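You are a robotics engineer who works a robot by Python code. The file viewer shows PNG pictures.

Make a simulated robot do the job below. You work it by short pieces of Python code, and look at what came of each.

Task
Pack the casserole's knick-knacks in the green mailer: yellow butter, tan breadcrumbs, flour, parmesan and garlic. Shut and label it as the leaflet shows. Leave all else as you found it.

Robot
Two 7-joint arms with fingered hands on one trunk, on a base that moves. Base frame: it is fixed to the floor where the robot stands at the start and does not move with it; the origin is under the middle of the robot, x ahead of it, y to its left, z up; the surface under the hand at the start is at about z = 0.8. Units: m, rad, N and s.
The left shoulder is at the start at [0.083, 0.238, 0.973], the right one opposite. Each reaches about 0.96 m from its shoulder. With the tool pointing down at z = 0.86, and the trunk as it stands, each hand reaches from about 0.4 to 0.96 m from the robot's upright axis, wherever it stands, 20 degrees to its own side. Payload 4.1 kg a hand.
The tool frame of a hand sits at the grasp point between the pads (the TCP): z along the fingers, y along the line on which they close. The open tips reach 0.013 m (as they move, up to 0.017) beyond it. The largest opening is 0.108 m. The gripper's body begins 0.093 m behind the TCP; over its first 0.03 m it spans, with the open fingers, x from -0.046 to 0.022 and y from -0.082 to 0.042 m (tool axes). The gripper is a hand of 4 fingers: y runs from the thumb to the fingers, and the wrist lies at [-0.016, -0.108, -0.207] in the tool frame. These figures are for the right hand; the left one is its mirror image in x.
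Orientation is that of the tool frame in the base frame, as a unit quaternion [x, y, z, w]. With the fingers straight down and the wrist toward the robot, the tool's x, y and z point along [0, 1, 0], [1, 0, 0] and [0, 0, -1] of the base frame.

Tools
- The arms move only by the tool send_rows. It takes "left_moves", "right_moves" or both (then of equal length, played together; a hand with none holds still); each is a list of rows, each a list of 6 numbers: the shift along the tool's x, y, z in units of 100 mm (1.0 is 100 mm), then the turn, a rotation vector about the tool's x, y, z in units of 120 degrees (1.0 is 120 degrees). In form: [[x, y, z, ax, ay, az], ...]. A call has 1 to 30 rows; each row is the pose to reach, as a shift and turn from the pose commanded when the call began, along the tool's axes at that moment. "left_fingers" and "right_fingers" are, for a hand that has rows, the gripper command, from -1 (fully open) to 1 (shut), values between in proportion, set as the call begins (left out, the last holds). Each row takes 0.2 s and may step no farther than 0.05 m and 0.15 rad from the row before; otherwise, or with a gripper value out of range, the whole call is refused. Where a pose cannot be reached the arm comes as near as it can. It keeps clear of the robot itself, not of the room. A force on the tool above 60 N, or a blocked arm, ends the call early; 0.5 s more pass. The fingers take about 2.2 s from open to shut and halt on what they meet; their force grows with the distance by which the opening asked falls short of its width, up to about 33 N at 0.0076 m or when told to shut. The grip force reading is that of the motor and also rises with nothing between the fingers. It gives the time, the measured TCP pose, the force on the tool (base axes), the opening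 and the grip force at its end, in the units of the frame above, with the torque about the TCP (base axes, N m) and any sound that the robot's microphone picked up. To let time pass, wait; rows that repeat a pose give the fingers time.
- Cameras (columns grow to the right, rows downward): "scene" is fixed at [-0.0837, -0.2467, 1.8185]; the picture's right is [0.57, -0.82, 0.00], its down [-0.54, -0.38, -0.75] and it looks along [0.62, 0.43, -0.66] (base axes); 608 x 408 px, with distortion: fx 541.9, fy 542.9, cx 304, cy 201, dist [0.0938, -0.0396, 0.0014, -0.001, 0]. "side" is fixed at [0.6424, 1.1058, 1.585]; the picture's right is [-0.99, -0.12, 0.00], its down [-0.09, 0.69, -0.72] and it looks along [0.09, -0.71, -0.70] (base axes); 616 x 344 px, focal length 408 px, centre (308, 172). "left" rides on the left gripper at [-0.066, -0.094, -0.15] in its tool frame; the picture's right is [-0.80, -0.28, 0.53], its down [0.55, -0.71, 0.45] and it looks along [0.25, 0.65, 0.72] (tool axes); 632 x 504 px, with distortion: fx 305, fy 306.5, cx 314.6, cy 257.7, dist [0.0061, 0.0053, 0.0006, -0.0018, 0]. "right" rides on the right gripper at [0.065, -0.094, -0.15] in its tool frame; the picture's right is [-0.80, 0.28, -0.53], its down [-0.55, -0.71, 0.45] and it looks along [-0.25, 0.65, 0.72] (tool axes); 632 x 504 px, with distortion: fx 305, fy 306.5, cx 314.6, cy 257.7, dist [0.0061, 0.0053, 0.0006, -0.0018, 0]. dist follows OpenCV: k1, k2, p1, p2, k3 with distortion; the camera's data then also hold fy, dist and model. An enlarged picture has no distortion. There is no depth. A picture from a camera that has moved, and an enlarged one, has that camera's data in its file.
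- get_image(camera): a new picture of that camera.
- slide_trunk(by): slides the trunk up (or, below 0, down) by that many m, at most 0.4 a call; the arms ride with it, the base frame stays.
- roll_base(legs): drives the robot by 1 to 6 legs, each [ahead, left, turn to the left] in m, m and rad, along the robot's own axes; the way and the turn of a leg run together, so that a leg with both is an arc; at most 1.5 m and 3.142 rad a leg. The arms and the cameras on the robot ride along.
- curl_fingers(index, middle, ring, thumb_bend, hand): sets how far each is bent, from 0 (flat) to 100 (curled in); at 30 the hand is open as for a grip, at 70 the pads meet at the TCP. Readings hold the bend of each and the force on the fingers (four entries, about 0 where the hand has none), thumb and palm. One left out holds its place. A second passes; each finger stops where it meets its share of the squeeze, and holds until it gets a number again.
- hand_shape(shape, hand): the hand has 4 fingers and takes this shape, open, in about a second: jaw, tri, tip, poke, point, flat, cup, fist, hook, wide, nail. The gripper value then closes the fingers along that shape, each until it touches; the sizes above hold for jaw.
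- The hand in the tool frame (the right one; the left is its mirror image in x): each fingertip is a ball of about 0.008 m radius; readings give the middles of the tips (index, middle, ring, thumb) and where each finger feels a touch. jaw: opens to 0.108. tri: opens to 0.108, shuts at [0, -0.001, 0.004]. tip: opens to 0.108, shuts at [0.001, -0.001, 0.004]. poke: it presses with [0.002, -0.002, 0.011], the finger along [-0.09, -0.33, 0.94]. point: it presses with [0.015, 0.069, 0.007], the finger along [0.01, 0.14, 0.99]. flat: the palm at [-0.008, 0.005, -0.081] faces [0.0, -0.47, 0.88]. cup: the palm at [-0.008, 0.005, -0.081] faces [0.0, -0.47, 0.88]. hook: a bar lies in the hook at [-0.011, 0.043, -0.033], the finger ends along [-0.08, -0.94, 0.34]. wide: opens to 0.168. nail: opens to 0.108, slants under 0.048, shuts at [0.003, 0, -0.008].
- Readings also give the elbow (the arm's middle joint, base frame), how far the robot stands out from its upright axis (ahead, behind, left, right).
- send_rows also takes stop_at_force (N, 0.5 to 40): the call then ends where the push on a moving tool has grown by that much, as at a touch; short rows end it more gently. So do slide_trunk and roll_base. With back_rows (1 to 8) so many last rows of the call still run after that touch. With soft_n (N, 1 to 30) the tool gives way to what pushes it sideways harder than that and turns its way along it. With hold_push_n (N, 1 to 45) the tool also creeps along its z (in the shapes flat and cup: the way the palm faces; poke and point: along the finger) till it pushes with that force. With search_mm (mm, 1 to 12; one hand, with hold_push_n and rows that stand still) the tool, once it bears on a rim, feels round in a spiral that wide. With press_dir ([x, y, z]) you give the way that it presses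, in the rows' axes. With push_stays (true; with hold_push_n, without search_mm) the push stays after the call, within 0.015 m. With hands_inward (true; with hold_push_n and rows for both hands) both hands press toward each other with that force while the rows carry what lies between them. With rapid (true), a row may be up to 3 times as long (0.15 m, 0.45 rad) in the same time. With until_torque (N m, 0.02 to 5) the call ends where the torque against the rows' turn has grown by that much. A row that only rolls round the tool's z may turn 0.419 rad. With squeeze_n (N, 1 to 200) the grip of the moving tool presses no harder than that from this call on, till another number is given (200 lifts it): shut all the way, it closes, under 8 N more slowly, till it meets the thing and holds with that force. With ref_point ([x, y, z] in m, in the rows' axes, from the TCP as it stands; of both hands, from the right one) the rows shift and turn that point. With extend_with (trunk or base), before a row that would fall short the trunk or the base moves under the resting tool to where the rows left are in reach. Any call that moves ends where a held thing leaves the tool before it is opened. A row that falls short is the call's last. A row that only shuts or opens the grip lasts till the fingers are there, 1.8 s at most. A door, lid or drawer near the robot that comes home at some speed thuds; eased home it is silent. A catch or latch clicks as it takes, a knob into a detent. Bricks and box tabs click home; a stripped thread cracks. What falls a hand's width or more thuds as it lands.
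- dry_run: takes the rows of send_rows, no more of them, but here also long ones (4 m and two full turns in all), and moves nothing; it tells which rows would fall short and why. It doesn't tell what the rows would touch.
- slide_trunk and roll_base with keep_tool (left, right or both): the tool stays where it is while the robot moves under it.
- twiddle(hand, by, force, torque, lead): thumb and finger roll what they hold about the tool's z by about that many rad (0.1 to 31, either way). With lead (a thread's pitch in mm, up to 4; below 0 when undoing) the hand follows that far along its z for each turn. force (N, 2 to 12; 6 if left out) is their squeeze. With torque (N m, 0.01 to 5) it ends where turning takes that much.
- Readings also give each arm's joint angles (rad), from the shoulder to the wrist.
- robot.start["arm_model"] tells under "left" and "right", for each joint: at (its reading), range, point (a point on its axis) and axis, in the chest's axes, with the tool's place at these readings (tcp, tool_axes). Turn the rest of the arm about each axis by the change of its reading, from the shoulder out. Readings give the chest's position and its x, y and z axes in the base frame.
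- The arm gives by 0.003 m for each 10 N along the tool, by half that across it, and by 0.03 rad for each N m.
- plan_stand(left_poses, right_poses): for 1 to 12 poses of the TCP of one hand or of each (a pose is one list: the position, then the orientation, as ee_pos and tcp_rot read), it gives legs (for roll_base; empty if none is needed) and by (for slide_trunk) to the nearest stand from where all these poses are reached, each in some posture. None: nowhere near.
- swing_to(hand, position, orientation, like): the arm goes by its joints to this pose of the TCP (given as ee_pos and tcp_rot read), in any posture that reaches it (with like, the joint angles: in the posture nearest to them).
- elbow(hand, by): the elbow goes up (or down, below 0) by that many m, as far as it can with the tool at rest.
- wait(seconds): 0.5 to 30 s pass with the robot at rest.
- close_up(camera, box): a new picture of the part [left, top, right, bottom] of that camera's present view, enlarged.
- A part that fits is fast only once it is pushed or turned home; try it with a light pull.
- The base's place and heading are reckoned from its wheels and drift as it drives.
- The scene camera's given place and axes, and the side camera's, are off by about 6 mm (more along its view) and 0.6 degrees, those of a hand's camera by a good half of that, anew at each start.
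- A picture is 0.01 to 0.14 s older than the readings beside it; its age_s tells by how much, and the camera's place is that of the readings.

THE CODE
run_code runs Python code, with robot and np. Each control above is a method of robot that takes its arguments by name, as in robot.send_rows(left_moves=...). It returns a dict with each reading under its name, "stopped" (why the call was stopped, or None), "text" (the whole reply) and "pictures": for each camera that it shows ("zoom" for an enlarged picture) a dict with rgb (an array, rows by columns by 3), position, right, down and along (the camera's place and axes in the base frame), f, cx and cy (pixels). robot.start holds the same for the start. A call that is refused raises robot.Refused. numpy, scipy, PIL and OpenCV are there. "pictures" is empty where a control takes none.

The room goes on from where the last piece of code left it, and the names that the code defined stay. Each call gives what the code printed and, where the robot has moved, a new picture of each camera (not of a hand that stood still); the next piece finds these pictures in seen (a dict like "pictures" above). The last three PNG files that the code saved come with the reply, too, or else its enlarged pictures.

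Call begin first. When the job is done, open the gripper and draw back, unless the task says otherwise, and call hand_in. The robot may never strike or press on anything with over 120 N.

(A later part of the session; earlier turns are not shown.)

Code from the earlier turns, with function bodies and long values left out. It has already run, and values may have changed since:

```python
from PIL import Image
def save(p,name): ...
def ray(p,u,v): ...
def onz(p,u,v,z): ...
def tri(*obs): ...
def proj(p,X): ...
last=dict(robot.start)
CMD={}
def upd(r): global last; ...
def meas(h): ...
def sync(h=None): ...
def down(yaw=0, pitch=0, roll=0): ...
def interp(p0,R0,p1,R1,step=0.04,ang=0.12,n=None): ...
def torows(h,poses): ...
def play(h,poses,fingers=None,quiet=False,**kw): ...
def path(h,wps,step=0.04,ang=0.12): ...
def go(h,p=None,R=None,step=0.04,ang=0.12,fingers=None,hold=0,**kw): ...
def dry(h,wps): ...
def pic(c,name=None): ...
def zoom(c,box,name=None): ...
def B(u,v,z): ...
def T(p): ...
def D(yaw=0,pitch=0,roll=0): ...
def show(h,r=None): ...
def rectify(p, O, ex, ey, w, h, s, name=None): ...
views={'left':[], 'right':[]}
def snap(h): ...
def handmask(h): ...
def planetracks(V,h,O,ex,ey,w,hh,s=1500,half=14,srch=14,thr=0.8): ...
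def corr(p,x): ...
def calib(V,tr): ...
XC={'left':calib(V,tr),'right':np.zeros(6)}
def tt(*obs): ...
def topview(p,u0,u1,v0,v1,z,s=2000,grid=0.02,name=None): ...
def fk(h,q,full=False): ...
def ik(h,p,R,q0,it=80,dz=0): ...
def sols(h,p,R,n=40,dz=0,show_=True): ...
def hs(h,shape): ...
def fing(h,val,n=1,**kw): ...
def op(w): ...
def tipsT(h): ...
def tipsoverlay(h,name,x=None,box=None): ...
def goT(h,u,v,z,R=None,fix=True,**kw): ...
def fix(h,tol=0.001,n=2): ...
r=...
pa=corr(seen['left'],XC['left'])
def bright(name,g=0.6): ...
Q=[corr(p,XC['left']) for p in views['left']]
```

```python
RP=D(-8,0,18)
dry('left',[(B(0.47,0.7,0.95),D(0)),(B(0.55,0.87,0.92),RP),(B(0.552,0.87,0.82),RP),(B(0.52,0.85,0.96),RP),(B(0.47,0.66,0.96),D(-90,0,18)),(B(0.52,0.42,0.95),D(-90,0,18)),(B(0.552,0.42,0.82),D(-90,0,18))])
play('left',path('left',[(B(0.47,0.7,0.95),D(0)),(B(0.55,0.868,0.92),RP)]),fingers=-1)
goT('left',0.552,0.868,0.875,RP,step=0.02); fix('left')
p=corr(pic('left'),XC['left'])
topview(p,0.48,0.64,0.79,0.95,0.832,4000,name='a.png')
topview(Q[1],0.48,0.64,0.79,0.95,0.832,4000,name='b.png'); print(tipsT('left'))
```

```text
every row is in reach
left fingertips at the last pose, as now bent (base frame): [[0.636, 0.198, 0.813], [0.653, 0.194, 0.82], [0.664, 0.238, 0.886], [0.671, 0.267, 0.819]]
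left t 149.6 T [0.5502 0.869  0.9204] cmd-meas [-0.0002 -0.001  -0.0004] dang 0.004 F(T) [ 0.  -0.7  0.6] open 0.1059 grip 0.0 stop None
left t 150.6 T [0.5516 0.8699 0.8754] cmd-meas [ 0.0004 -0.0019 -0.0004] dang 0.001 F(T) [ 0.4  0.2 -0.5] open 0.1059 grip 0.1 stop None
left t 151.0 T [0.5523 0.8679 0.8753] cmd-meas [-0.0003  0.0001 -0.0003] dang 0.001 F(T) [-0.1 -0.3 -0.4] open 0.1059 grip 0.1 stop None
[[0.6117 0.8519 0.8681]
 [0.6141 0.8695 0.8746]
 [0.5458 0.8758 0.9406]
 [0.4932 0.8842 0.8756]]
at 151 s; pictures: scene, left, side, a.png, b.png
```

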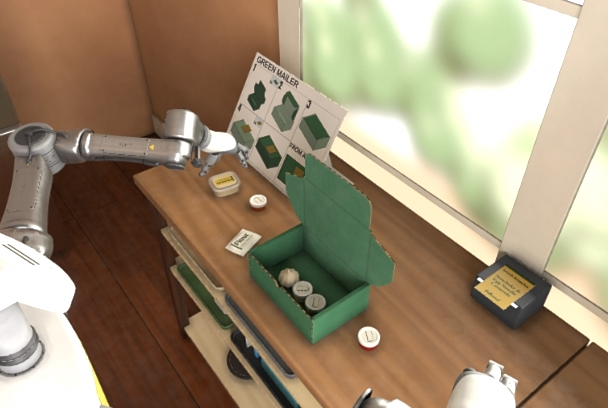

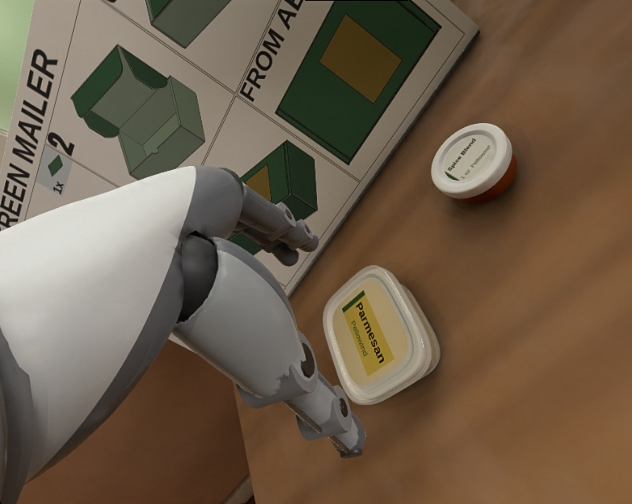

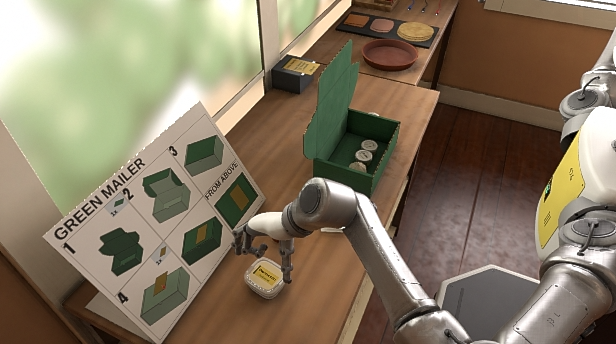

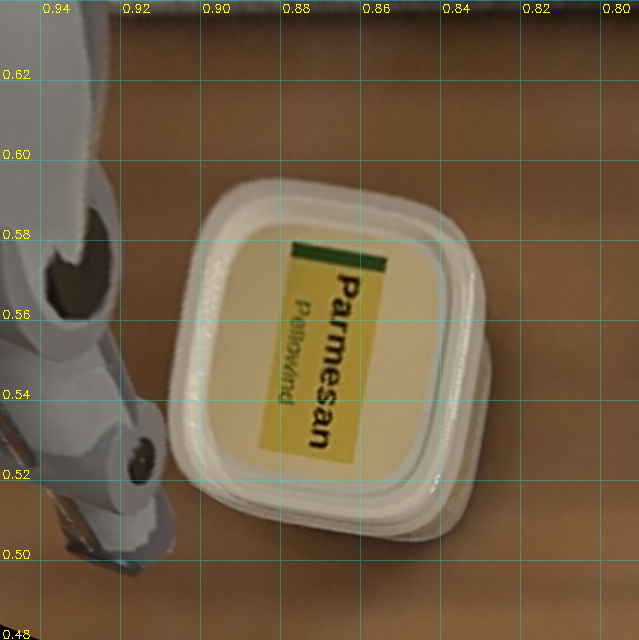

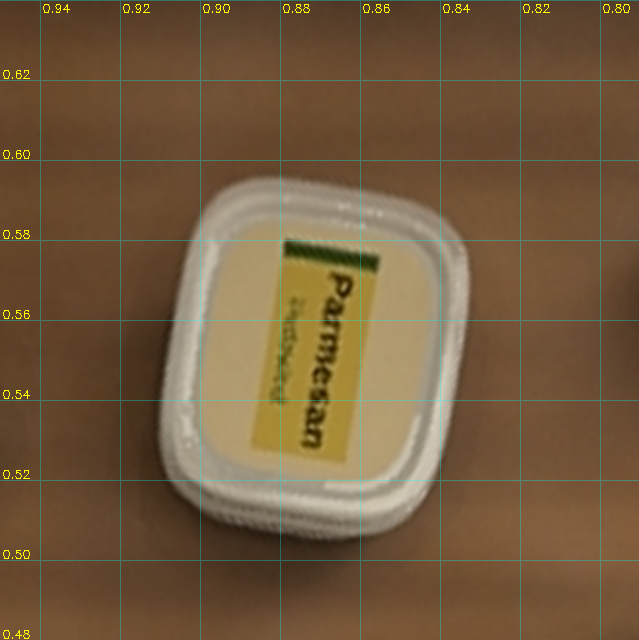

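```python
RP=D(-9,0,18)
goT('left',0.553,0.869,0.845,RP,step=0.01)
r=goT('left',0.553,0.869,0.8185,RP,step=0.005,stop_at_force=3)
r=fing('left',1.0,5,squeeze_n=9)
goT('left',0.553,0.869,0.85,RP,step=0.008)
print(last['left_finger forces'])
zoom('side',[220,220,320,320],'a.png')
```

```text
left t 152.3 T [0.5535 0.8696 0.8451] cmd-meas [-0.0005 -0.0006 -0.0001] dang 0.001 F(T) [-0.2 -0.1  0.4] open 0.1059 grip 0.1 stop None
left t 153.8 T [0.5546 0.8691 0.8212] cmd-meas [-0.0016 -0.0001 -0.0027] dang 0.003 F(T) [ 0.6 -0.1 -0.1] open 0.1059 grip 0.1 stop None
left t 156.5 T [0.5546 0.8689 0.8213] cmd-meas [-0.0016  0.0001 -0.0028] dang 0.001 F(T) [ 0.8 -0.6 -0.6] open 0.0783 grip 9.3 stop None
  tips [[-0.0091, 0.0475, 0.0052], [0.0096, 0.047, 0.0042], [0.0272, -0.0058, -0.07], [0.0056, -0.0449, 0.003]] bend [40.0, 41.0, 100.0, 42.0] ff [4.1, 3.7, 0.0, 0.0, 8.1, 0.0]
left t 158.0 T [0.555  0.8676 0.8509] cmd-meas [-0.002   0.0014 -0.0009] dang 0.001 F(T) [ 0.8  0.1 -0.6] open 0.0783 grip 9.3 stop None
[4.3, 3.1, 0.1, 0.1, 7.8, 0.0]
at 158 s; pictures: scene, left, side, a.png
```

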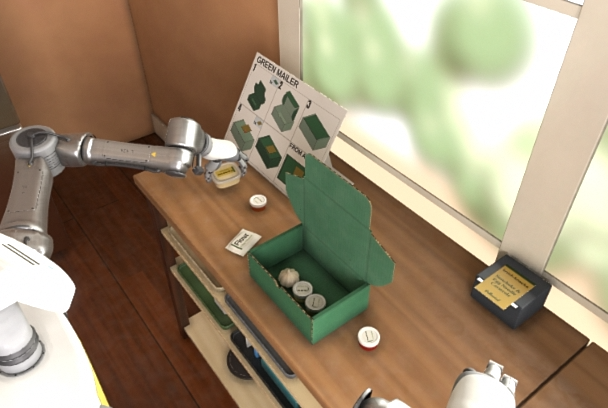

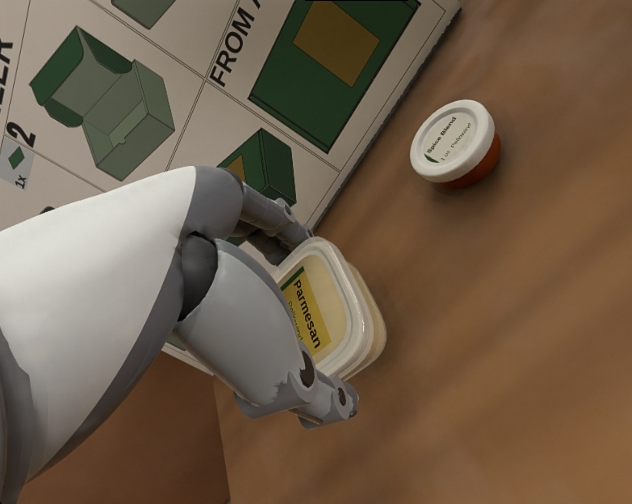

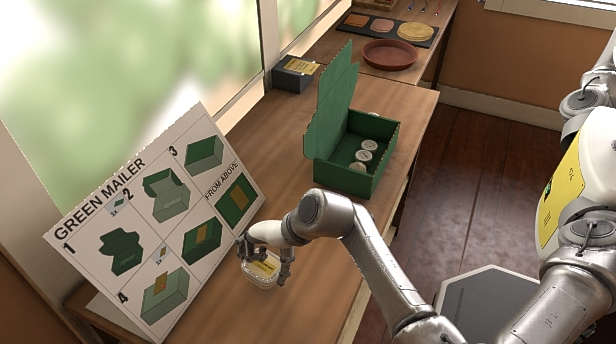

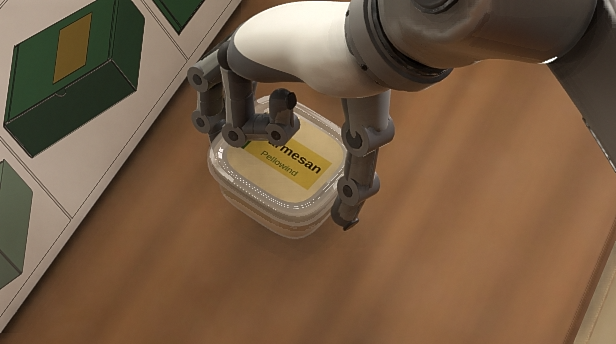

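```python
R90=D(-90,0,18)
play('left',path('left',[(B(0.54,0.86,0.94),RP),(B(0.47,0.70,0.95),R90),(B(0.51,0.42,0.95),R90),(B(0.54,0.42,0.92),R90)],step=0.03,ang=0.1)); fix('left')
print(last['left_joint angles'],T(last['left_elbow']))
p=corr(pic('left'),XC['left'])
topview(p,0.42,0.62,0.3,0.56,last['left_ee_pos'][2]+0.009,3000,name='a.png')
zoom('scene',[240,150,400,350],'b.png')
```

```text
left t 166.1 T [0.5398 0.419  0.9212] cmd-meas [ 0.0002  0.001  -0.0012] dang 0.002 F(T) [ 0.1  0.3 -0.8] open 0.0756 grip 9.3 stop None
left t 167.9 T [0.5396 0.4215 0.9198] cmd-meas [ 0.0004 -0.0015  0.0002] dang 0.002 F(T) [-0.5  0.5 -0.3] open 0.0758 grip 8.7 stop None
[1.525, 0.836, -1.03, 1.874, 1.614, -1.086, -0.279] [0.331  0.825  1.0396]
at 168 s; pictures: scene, left, side, a.png, b.png
```

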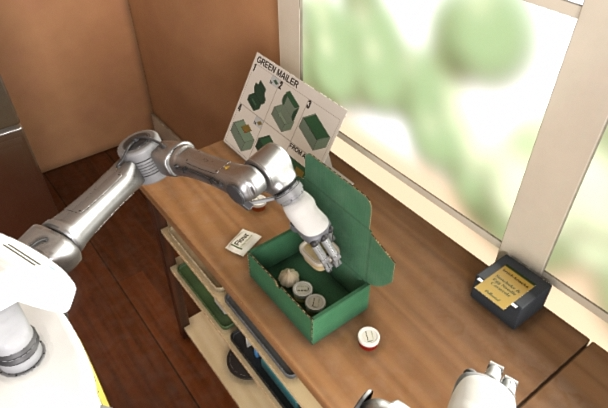

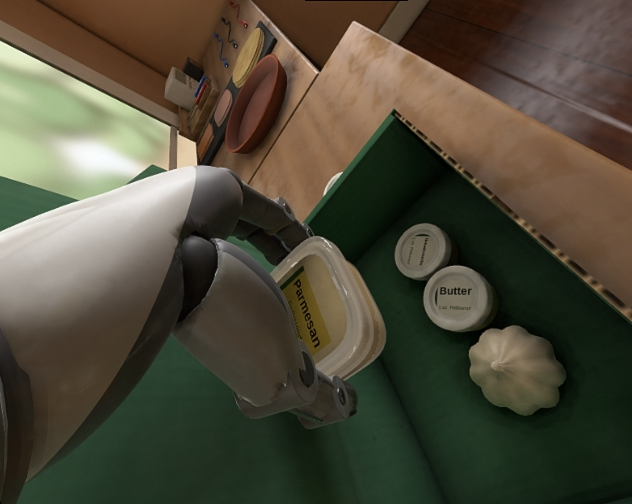

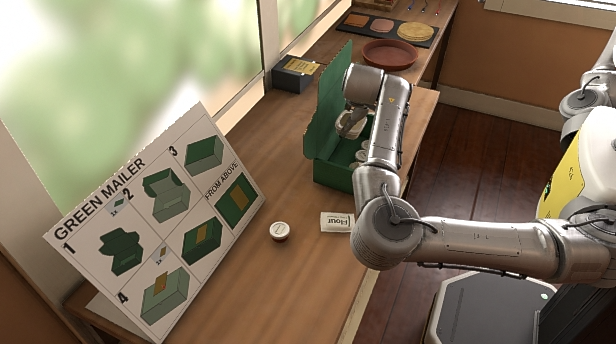

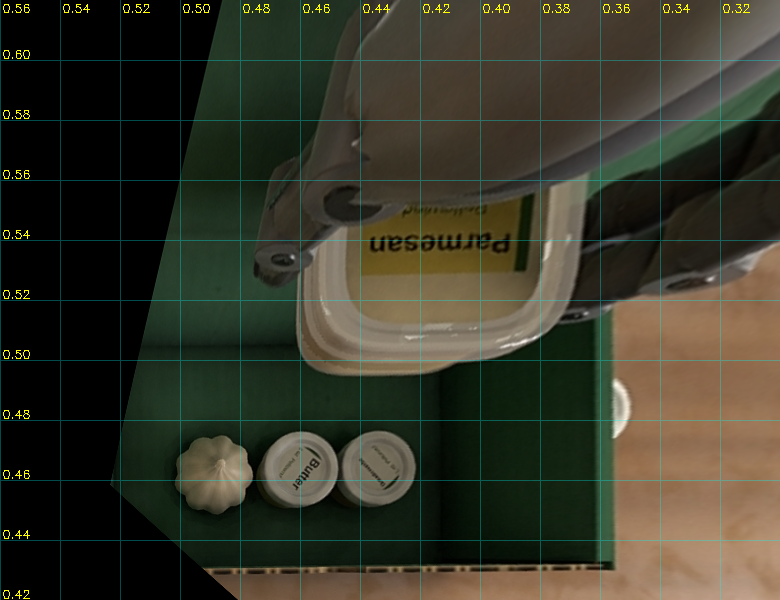

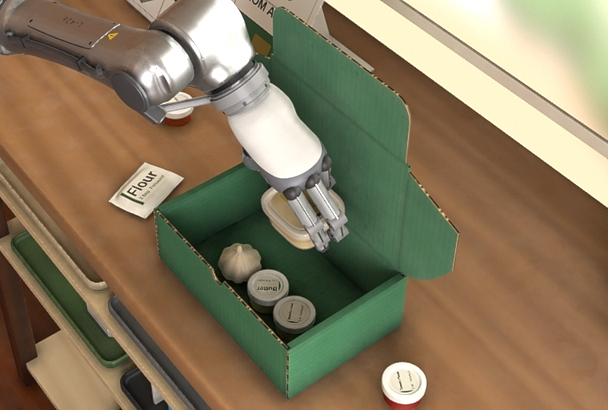

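```python
goT('left',0.552,0.42,0.90,R90,step=0.01); fix('left')
r=goT('left',0.552,0.42,0.835,R90,step=0.005,stop_at_force=2.5)
pic('left','a.png')
if not r['stopped']:
    r=goT('left',0.541,0.42,0.835,R90,step=0.002,stop_at_force=4)
    pic('left','b.png')
```

```text
left t 169.0 T [0.5501 0.4191 0.8985] cmd-meas [0.0019 0.0009 0.0015] dang 0.002 F(T) [-0.2 -0.6 -0.5] open 0.0746 grip 9.5 stop None
left t 170.8 T [0.5533 0.4208 0.9007] cmd-meas [-0.0013 -0.0008 -0.0007] dang 0.007 F(T) [-0.4  0.9 -1.1] open 0.076 grip 9.0 stop None
left t 173.9 T [0.5527 0.4199 0.8354] cmd-meas [-0.0007  0.0001 -0.0004] dang 0.005 F(T) [ 0.4 -0.5 -1.2] open 0.0765 grip 8.4 stop None
left t 175.6 T [0.5412 0.4207 0.8354] cmd-meas [-0.0002 -0.0007 -0.0004] dang 0.006 F(T) [ 0.4 -0.2  0.5] open 0.0754 grip 8.8 stop None
at 176 s; pictures: scene, left, side, a.png, b.png
```

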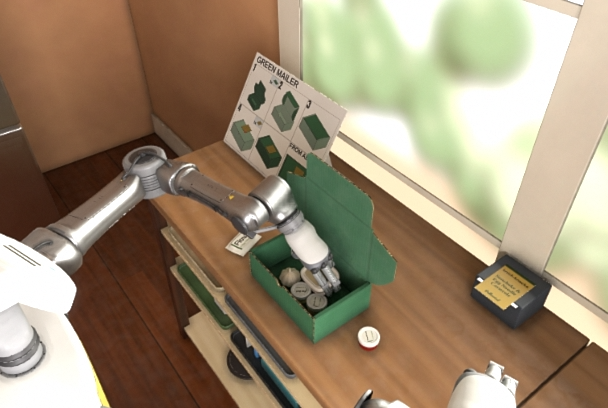

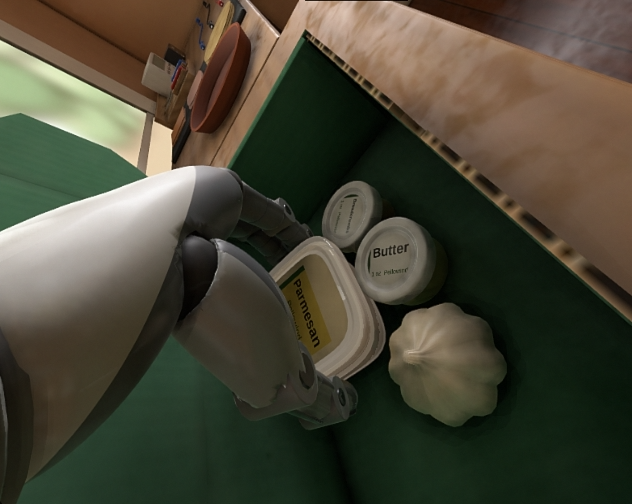

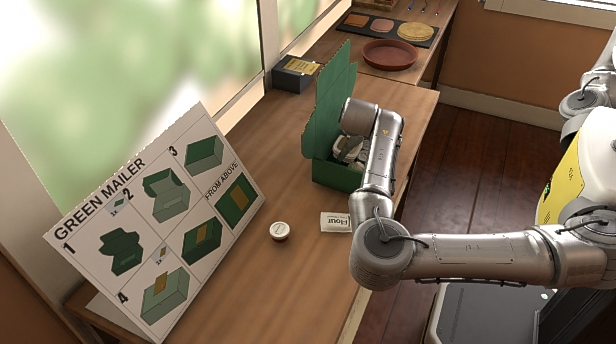

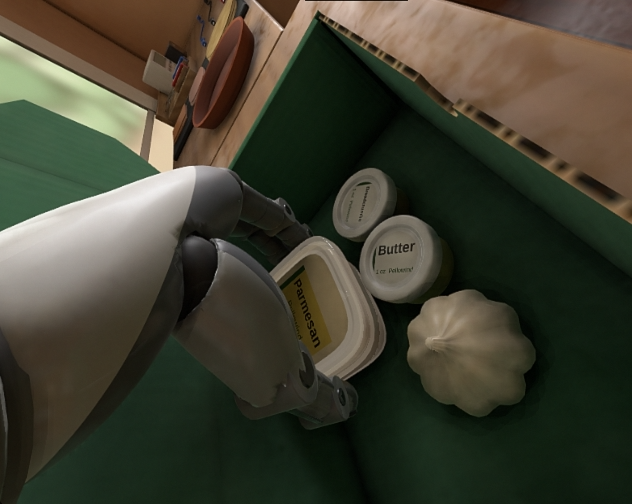

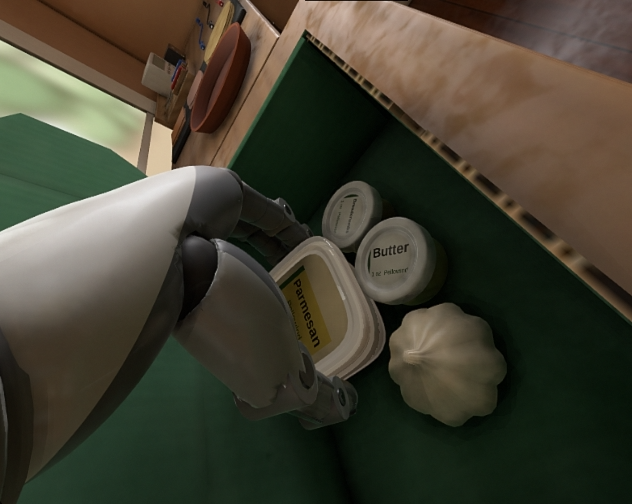

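```python
goT('left',0.549,0.42,0.835,R90,step=0.003)
r=goT('left',0.549,0.42,0.817,R90,step=0.002,stop_at_force=2.5)
pic('left','a.png')
if last['left_ee_pos'][2]<0.828:
    fing('left',op(0.097),4)
    goT('left',0.546,0.42,0.86,R90,step=0.008,stop_at_force=4)
    goT('left',0.51,0.42,0.95,R90,step=0.02)
```

```text
left t 176.7 T [0.5497 0.4207 0.8351] cmd-meas [-0.0007 -0.0007 -0.0001] dang 0.005 F(T) [0.6 0.3 0.1] open 0.0754 grip 8.9 stop None
left t 179.0 T [0.5498 0.4203 0.8215] cmd-meas [0. 0. 0.] dang 0.000 F(T) [-0.2  0.   1.3] open 0.0759 grip 8.7 stop stopped in row 9 (left hand): the force on the tool changed by as much as was asked; the commanded pose now lies on the row's line, as far along as the tool got
left t 180.9 T [0.55   0.4204 0.8212] cmd-meas [-0.0002 -0.0001  0.0003] dang 0.002 F(T) [ 0.3 -0.2  0.4] open 0.0963 grip 0.1 stop None
  tips [[-0.0089, 0.0556, 0.005], [0.0099, 0.0563, 0.0041], [0.0269, -0.0066, -0.0609], [0.007, -0.0559, 0.0015]] bend [34.0, 34.0, 95.0, 35.0] ff [0.0, 0.0, 0.0, 0.0, 0.1, 0.0]
left t 182.9 T [0.5462 0.4199 0.8606] cmd-meas [-0.0002  0.0001 -0.0006] dang 0.004 F(T) [-0.3  0.3 -1.1] open 0.0963 grip 0.1 stop None
left t 184.4 T [0.5098 0.422  0.9506] cmd-meas [ 0.0002 -0.002  -0.0006] dang 0.007 F(T) [-0.1 -0.3 -0.2] open 0.0963 grip 0.0 stop None
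at 184 s; pictures: scene, left, side, a.png
```

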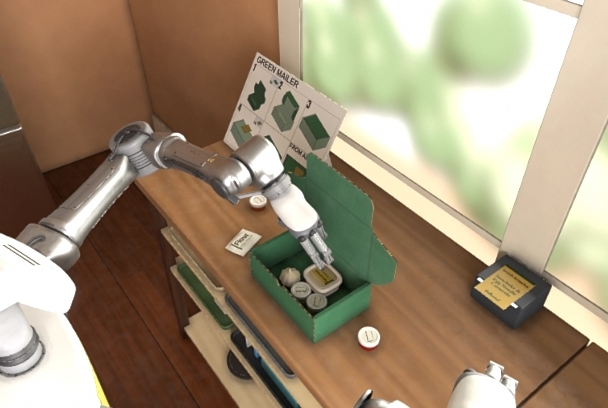

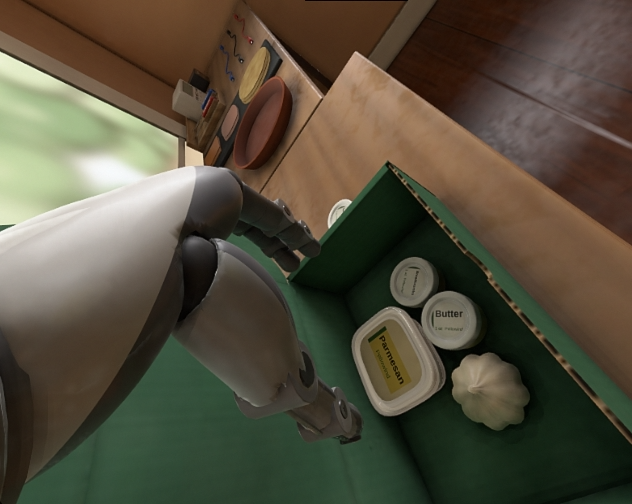

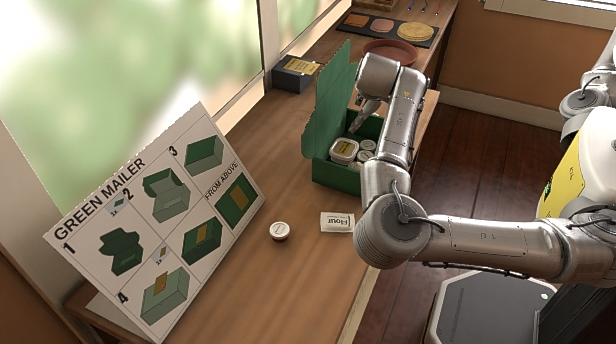

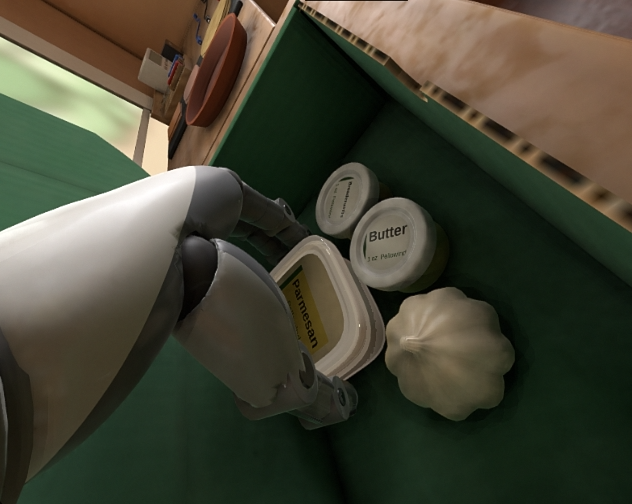

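```python
RF=D(-67.5,0,0)
play('left',path('left',[(B(0.47,0.6,0.95),D(-80,0,8)),(B(0.476,0.652,0.92),RF)],step=0.03),fingers=op(0.078))
goT('left',0.476,0.652,0.845,RF,step=0.015); fix('left')
p=corr(pic('left'),XC['left'])
topview(p,0.40,0.56,0.56,0.74,0.804,4000,name='a.png')
topview(Q[5],0.40,0.56,0.56,0.74,0.804,4000,name='b.png'); print(tipsT('left'))
```

```text
left t 186.8 T [0.474  0.6543 0.9203] cmd-meas [ 0.002  -0.0023 -0.0003] dang 0.004 F(T) [ 0.2 -0.6  0.7] open 0.0804 grip 0.1 stop None
left t 188.4 T [0.4767 0.6532 0.8443] cmd-meas [-0.0007 -0.0012  0.0007] dang 0.003 F(T) [-0.3 -0.7 -0.5] open 0.0801 grip 0.1 stop None
left t 189.9 T [0.4744 0.6527 0.8447] cmd-meas [ 0.0016 -0.0007  0.0003] dang 0.002 F(T) [ 0.2 -0.7  0.3] open 0.0797 grip 0.1 stop None
[[0.4845 0.6062 0.8398]
 [0.5015 0.6138 0.8408]
 [0.496  0.6696 0.9044]
 [0.4605 0.6974 0.8413]]
at 190 s; pictures: scene, left, side, a.png, b.png
```

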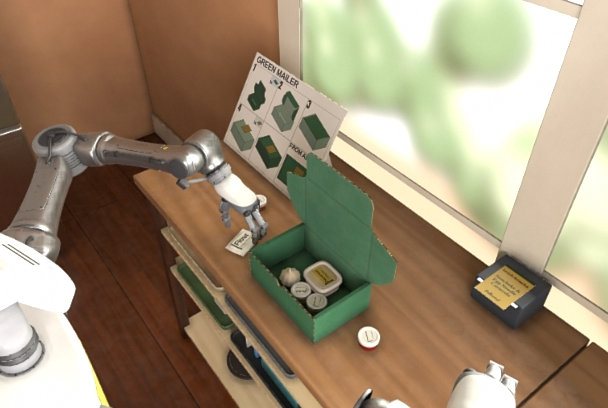

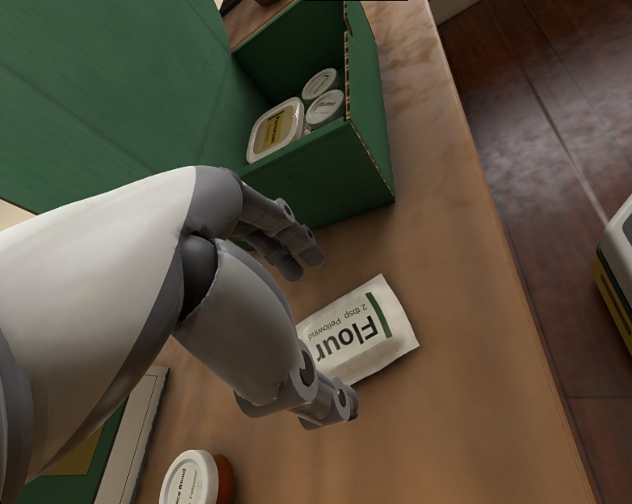

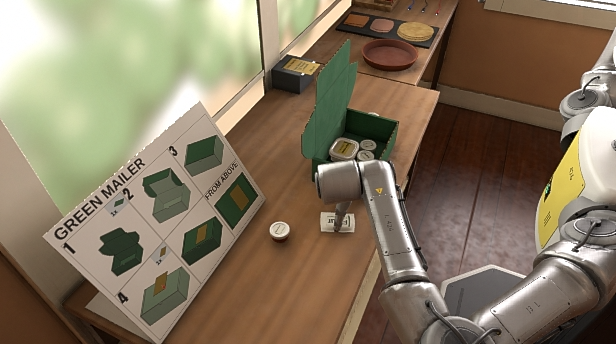

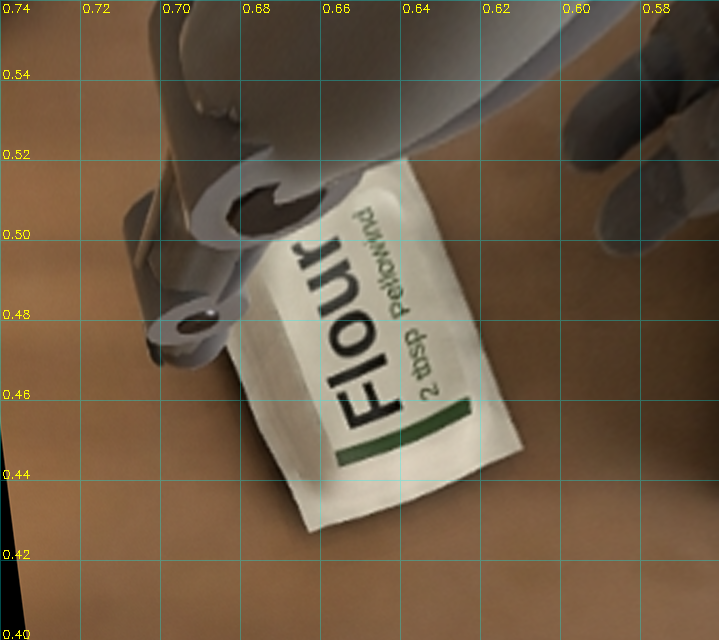

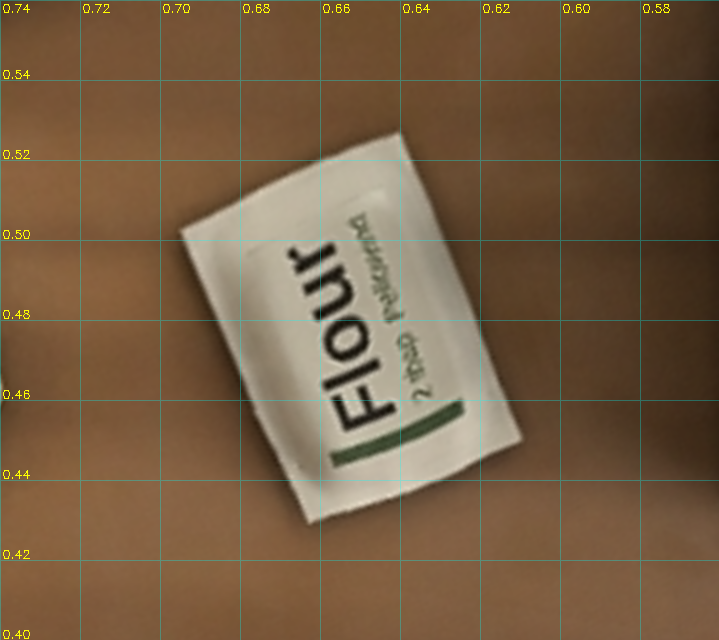

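```python
goT('left',0.476,0.652,0.825,RF,step=0.008,fingers=op(0.07))
r=goT('left',0.476,0.652,0.806,RF,step=0.0015,stop_at_force=2.0)
print(tipsT('left'),last['left_finger forces'])
r=fing('left',1.0,5,squeeze_n=4)
zoom('side',[300,190,380,250],'a.png')
```

```text
left t 191.0 T [0.4758 0.6524 0.824 ] cmd-meas [ 0.0002 -0.0004  0.001 ] dang 0.002 F(T) [ 0.1 -0.3  0.2] open 0.0697 grip 0.0 stop None
left t 193.4 T [0.4739 0.6527 0.8135] cmd-meas [0. 0. 0.] dang 0.000 F(T) [-1.2 -0.5  0.4] open 0.0713 grip 0.1 stop stopped in row 9 (left hand): the force on the tool changed by as much as was asked; the commanded pose now lies on the row's line, as far along as the tool got
[[0.4821 0.6093 0.8084]
 [0.5001 0.6163 0.8096]
 [0.4956 0.67   0.8739]
 [0.4627 0.6935 0.8109]] [0.0, 0.3, 0.0, 0.0, 0.0, 0.0]
left t 195.5 T [0.4736 0.6537 0.8127] cmd-meas [ 0.0002 -0.001   0.0008] dang 0.002 F(T) [-0.2  0.4  1.5] open 0.0268 grip 0.1 stop None
  tips [[-0.0101, 0.0156, 0.0051], [0.0092, 0.0163, 0.0054], [0.0267, -0.0078, -0.0604], [0.0024, -0.0319, 0.0035]] bend [63.0, 63.0, 95.0, 54.0] ff [0.0, 0.0, 0.0, 0.0, 0.0, 0.1]
at 196 s; pictures: scene, left, side, a.png
```

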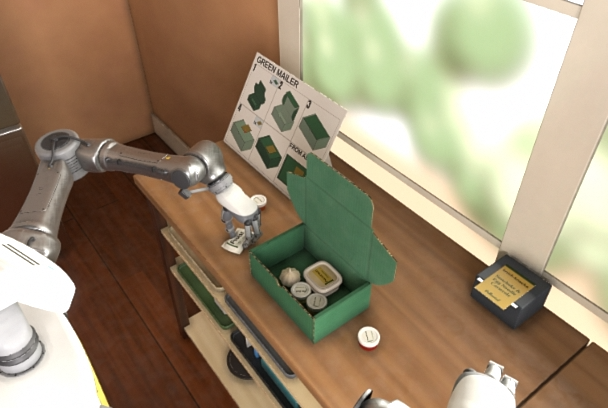

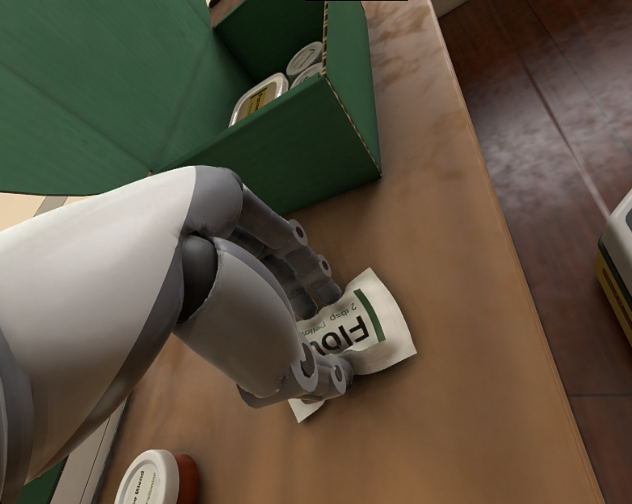

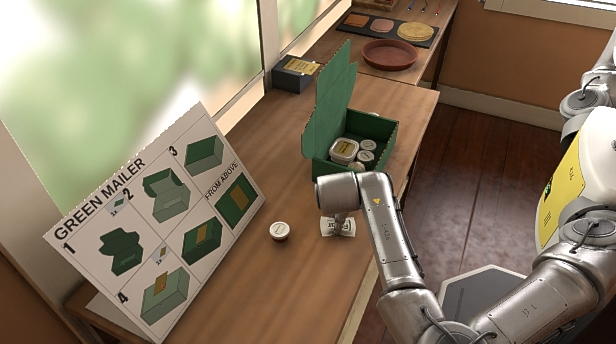

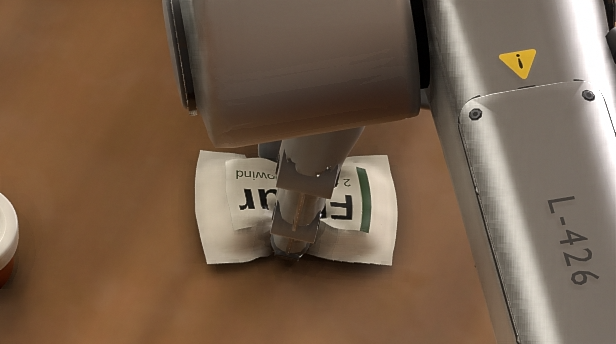

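```python
r=play('left',[CMD['left']]*4); print(last['left_fingertips'],last['left_finger forces'])
goT('left',0.474,0.653,0.84,RF,step=0.004); print(last['left_fingertips'],last['left_finger forces'])
zoom('side',[300,180,380,250],'a.png');zoom('left',[250,230,450,440],'b.png')
```

```text
left t 197.9 T [0.4735 0.6539 0.8126] cmd-meas [ 0.0004 -0.0012  0.0009] dang 0.003 F(T) [-1.5  0.4  0.7] open 0.0025 grip 3.8 stop None
[[-0.0094, -0.0007, 0.0029], [0.0086, -0.0008, 0.0033], [0.027, -0.0052, -0.0678], [0.0012, -0.0207, 0.0031]] [0.0, 0.0, 0.0, 0.1, 0.0, 0.0]
left t 200.0 T [0.4735 0.6531 0.8398] cmd-meas [ 0.0005 -0.0001  0.0002] dang 0.003 F(T) [-0.3 -0.5 -0.4] open 0.0024 grip 4.0 stop None
[[-0.0094, -0.0007, 0.0029], [0.0086, -0.0008, 0.0033], [0.027, -0.0052, -0.0678], [0.0012, -0.0207, 0.0031]] [0.0, 0.0, 0.1, 0.1, 0.0, 0.0]
at 200 s; pictures: scene, left, side, a.png, b.png
```

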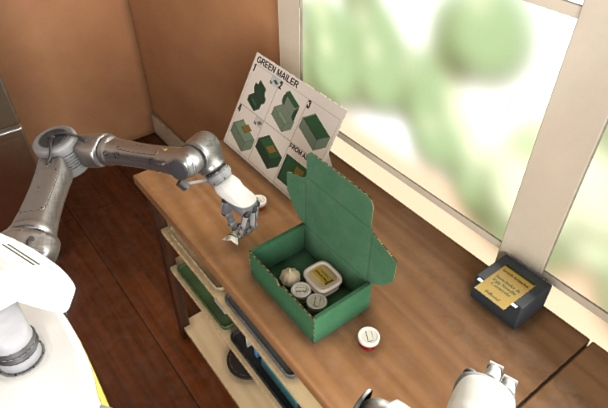

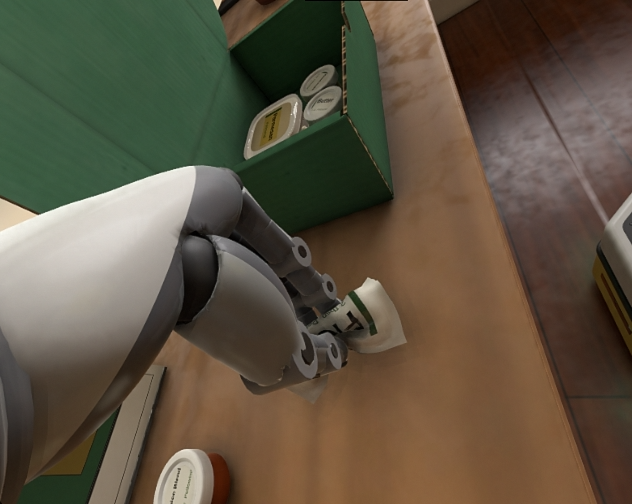

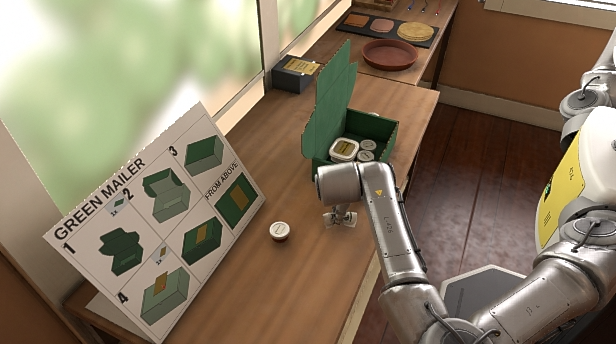

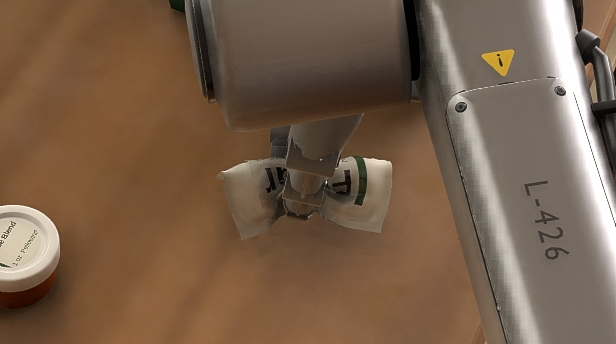

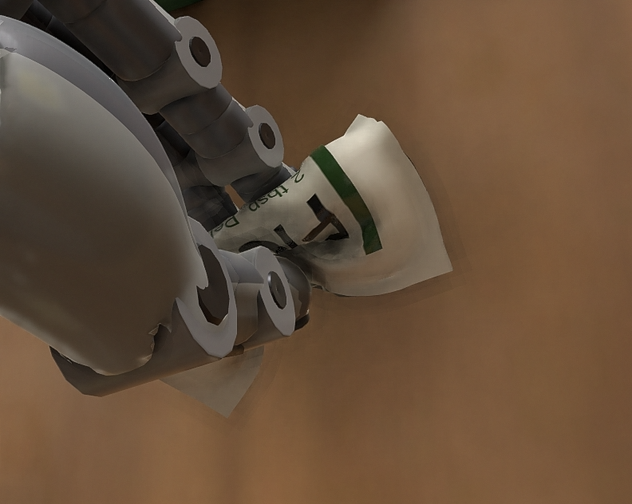

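```python
RF2=D(-90,0,12)
play('left',path('left',[(B(0.474,0.653,0.945),RF),(B(0.49,0.5,0.945),RF2),(B(0.532,0.41,0.92),RF2)],step=0.02)); fix('left')
pic('left','a.png')
r=goT('left',0.535,0.41,0.865,RF2,step=0.008,stop_at_force=3)
r=goT('left',0.535,0.41,0.846,RF2,step=0.002,stop_at_force=2)
```

```text
left t 204.4 T [0.5346 0.4078 0.9195] cmd-meas [-0.0026  0.0022  0.0005] dang 0.004 F(T) [-0.4  0.7  0.2] open 0.0037 grip 3.4 stop None
left t 205.4 T [0.531  0.4114 0.9201] cmd-meas [ 0.001  -0.0014 -0.0001] dang 0.007 F(T) [-0.3  0.7 -0.1] open 0.0037 grip 4.0 stop None
left t 208.1 T [0.5325 0.4122 0.8674] cmd-meas [ 0.0025 -0.0022 -0.0024] dang 0.009 F(T) [ 0.   0.9 -0.4] open 0.0037 grip 3.8 stop None
left t 210.9 T [0.533  0.4114 0.8501] cmd-meas [0. 0. 0.] dang 0.000 F(T) [ 0.7 -0.8 -0.1] open 0.0041 grip 4.4 stop stopped in row 10 (left hand): the force on the tool changed by as much as was asked; the commanded pose now lies on the row's line, as far along as the tool got
at 211 s; pictures: scene, left, side, a.png
```

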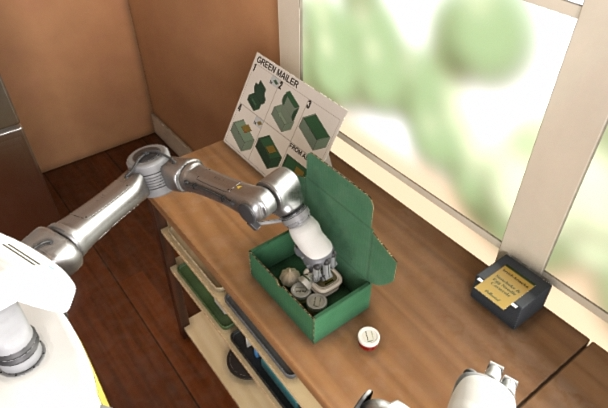

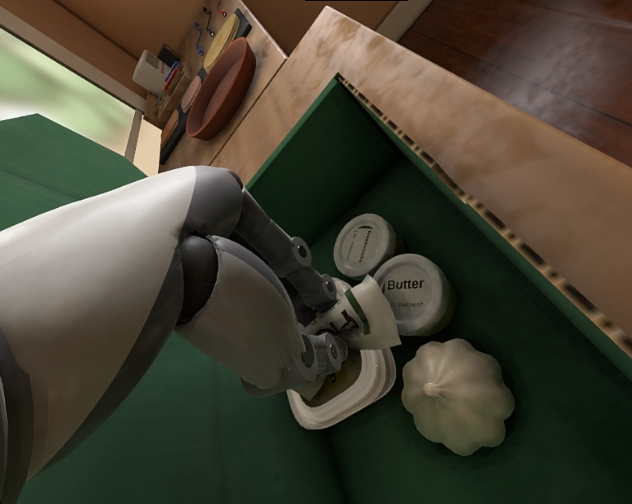

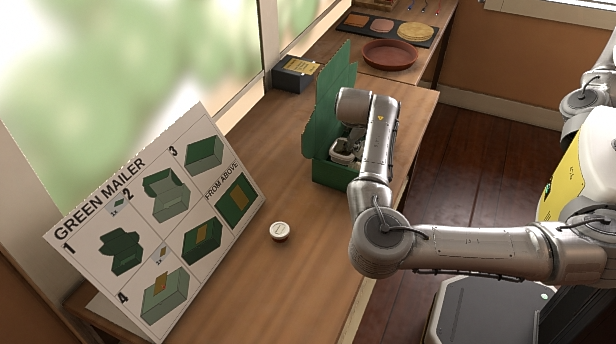

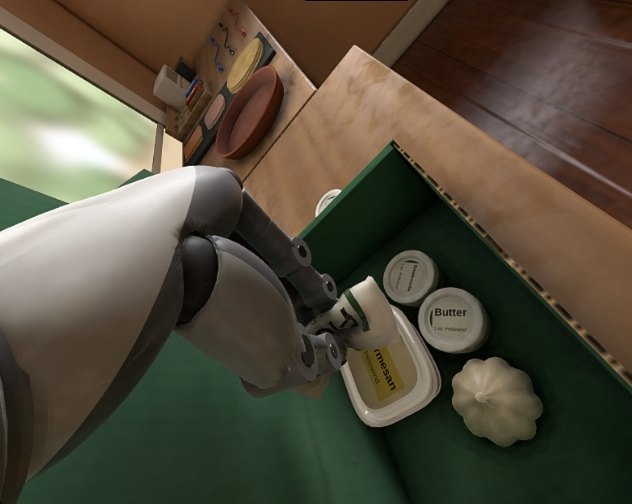

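```python
fing('left',op(0.07),6)
goT('left',0.53,0.411,0.89,RF2,step=0.008)
goT('left',0.49,0.45,0.96,D(-75,0,8),step=0.02)
```

```text
left t 213.1 T [0.5315 0.4138 0.8497] cmd-meas [ 0.0015 -0.0024  0.0004] dang 0.000 F(T) [ 0.9  0.5 -0.8] open 0.0705 grip 0.0 stop None
  tips [[-0.009, 0.0429, 0.0037], [0.0091, 0.0428, 0.0036], [0.027, -0.008, -0.0605], [0.0055, -0.0434, 0.0029]] bend [44.0, 44.0, 95.0, 44.0] ff [0.0, 0.0, 0.0, 0.0, 0.0, 0.1]
left t 214.9 T [0.5299 0.4112 0.8901] cmd-meas [ 0.0001 -0.0002 -0.0001] dang 0.006 F(T) [-0.2  0.4 -0.3] open 0.0705 grip 0.0 stop None
left t 216.4 T [0.4901 0.4512 0.96  ] cmd-meas [-0.0001 -0.0012 -0.    ] dang 0.008 F(T) [ 1.1  1.1 -0.6] open 0.0705 grip 0.1 stop None
at 216 s; pictures: scene, left, side
```

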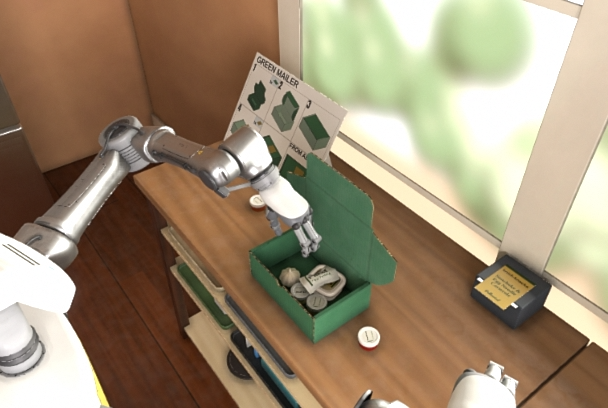

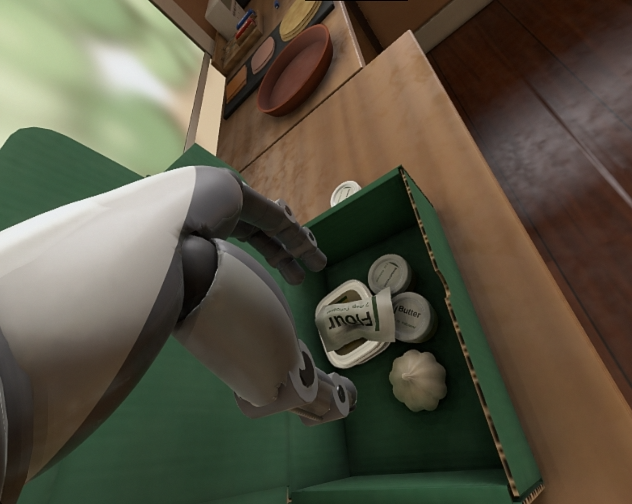

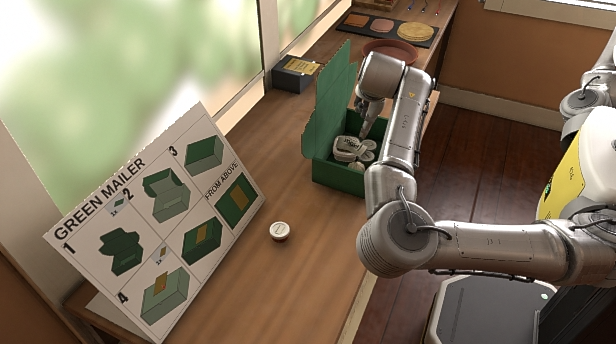

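```python
BV={'left':[],'right':[]}
def bsnap(h):
    p=snap(h); BV[h].append(p); return p
go('left',B(0.38,0.58,1.0),D(-20,15)); bsnap('left')
go('left',B(0.40,0.72,0.98),D(-45,15)); bsnap('left')
go('left',B(0.45,0.76,1.02),D(-65,10)); bsnap('left')
dry('right',[(B(0.38,0.26,1.0),D(20,15)),(B(0.40,0.12,0.98),D(45,15)),(B(0.45,0.08,1.02),D(65,10))])
go('right',B(0.38,0.26,1.0),D(20,15)); bsnap('right')
go('right',B(0.40,0.12,0.98),D(45,15)); bsnap('right')
go('right',B(0.45,0.08,1.02),D(65,10)); bsnap('right')
Image.fromarray(np.vstack([np.hstack([p['rgb'] for p in BV[h]]) for h in BV])).save('a.png')
```

```text
SHORT? time_s: 218.8
left_ee_pos: [0.5518, 0.4038, 0.9918]
left_tcp_rot: [0.932, 0.346, 0.06, 0.095]
left_wrist_force: [-0.1, 0.0, -0.2]
left_moment: [0.0, 0.02, 0.01]
left_opening: 0.0704
left_grasp_force: 0.1
left_shape: tri
left_bend: [44.0, 44.0, 95.0, 44.0]
left_finger forces: [0.0, 0.0, 0.1, 0.0, 0.1, 0.0]
left_fingertips: [[-0.009, 0.0429, 0.0037], [0.0091, 0.0428, 0.0036], [0.027, -0.008, -0.0605
left t 218.8 T [0.4019 0.5532 0.9918] cmd-meas [0. 0. 0.] dang 0.000 F(T) [-0.1 -0.  -0.2] open 0.0704 grip 0.1 stop None
left t 221.4 T [0.3995 0.7198 0.9819] cmd-meas [ 0.0005  0.0002 -0.0019] dang 0.006 F(T) [-0.1 -1.1  0.6] open 0.0704 grip 0.1 stop None
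left t 223.0 T [0.4494 0.761  1.0212] cmd-meas [ 0.0006 -0.001  -0.0012] dang 0.005 F(T) [0.2 0.3 0.6] open 0.0704 grip 0.1 stop None
every row is in reach
right fingertips at the last pose, as now bent (base frame): [[0.489, -0.011, 1.027], [0.504, -0.024, 1.027], [0.516, -0.036, 1.031], [0.419, -0.111, 1.008]]
right t 226.5 T [0.3818 0.2495 1.0035] cmd-meas [-0.0018  0.0105 -0.0035] dang 0.009 F(T) [ 0.2 -0.4 -0.3] open 0.1076 grip 0.0 stop None
SHORT? time_s: 228.3
left_ee_pos: [0.6606, 0.5863, 1.0207]
left_tcp_rot: [0.994, 0.062, 0.005, 0.087]
left_wrist_force: [-0.3, -0.3, 0.3]
left_moment: [0.02, 0.04, 0.02]
left_opening: 0.0704
left_grasp_force: 0.2
left_shape: tri
left_bend: [44.0, 44.0, 95.0, 44.0]
left_finger forces: [0.1, 0.0, 0.0, 0.0, 0.1, 0.1]
left_fingertips: [[-0.009, 0.0429, 0.0037], [0.0091, 0.0428, 0.0036], [0.027, -0.008, -0.06
right t 228.3 T [0.4025 0.1081 0.9814] cmd-meas [0. 0. 0.] dang 0.000 F(T) [-0.4 -0.5  0.3] open 0.1076 grip 0.1 stop None
right t 229.8 T [0.4522 0.0782 1.0212] cmd-meas [-0.0022  0.0018 -0.0012] dang 0.009 F(T) [-0.2  0.5  0.4] open 0.1076 grip 0.1 stop None
at 230 s; pictures: scene, right, left, side, a.png
```

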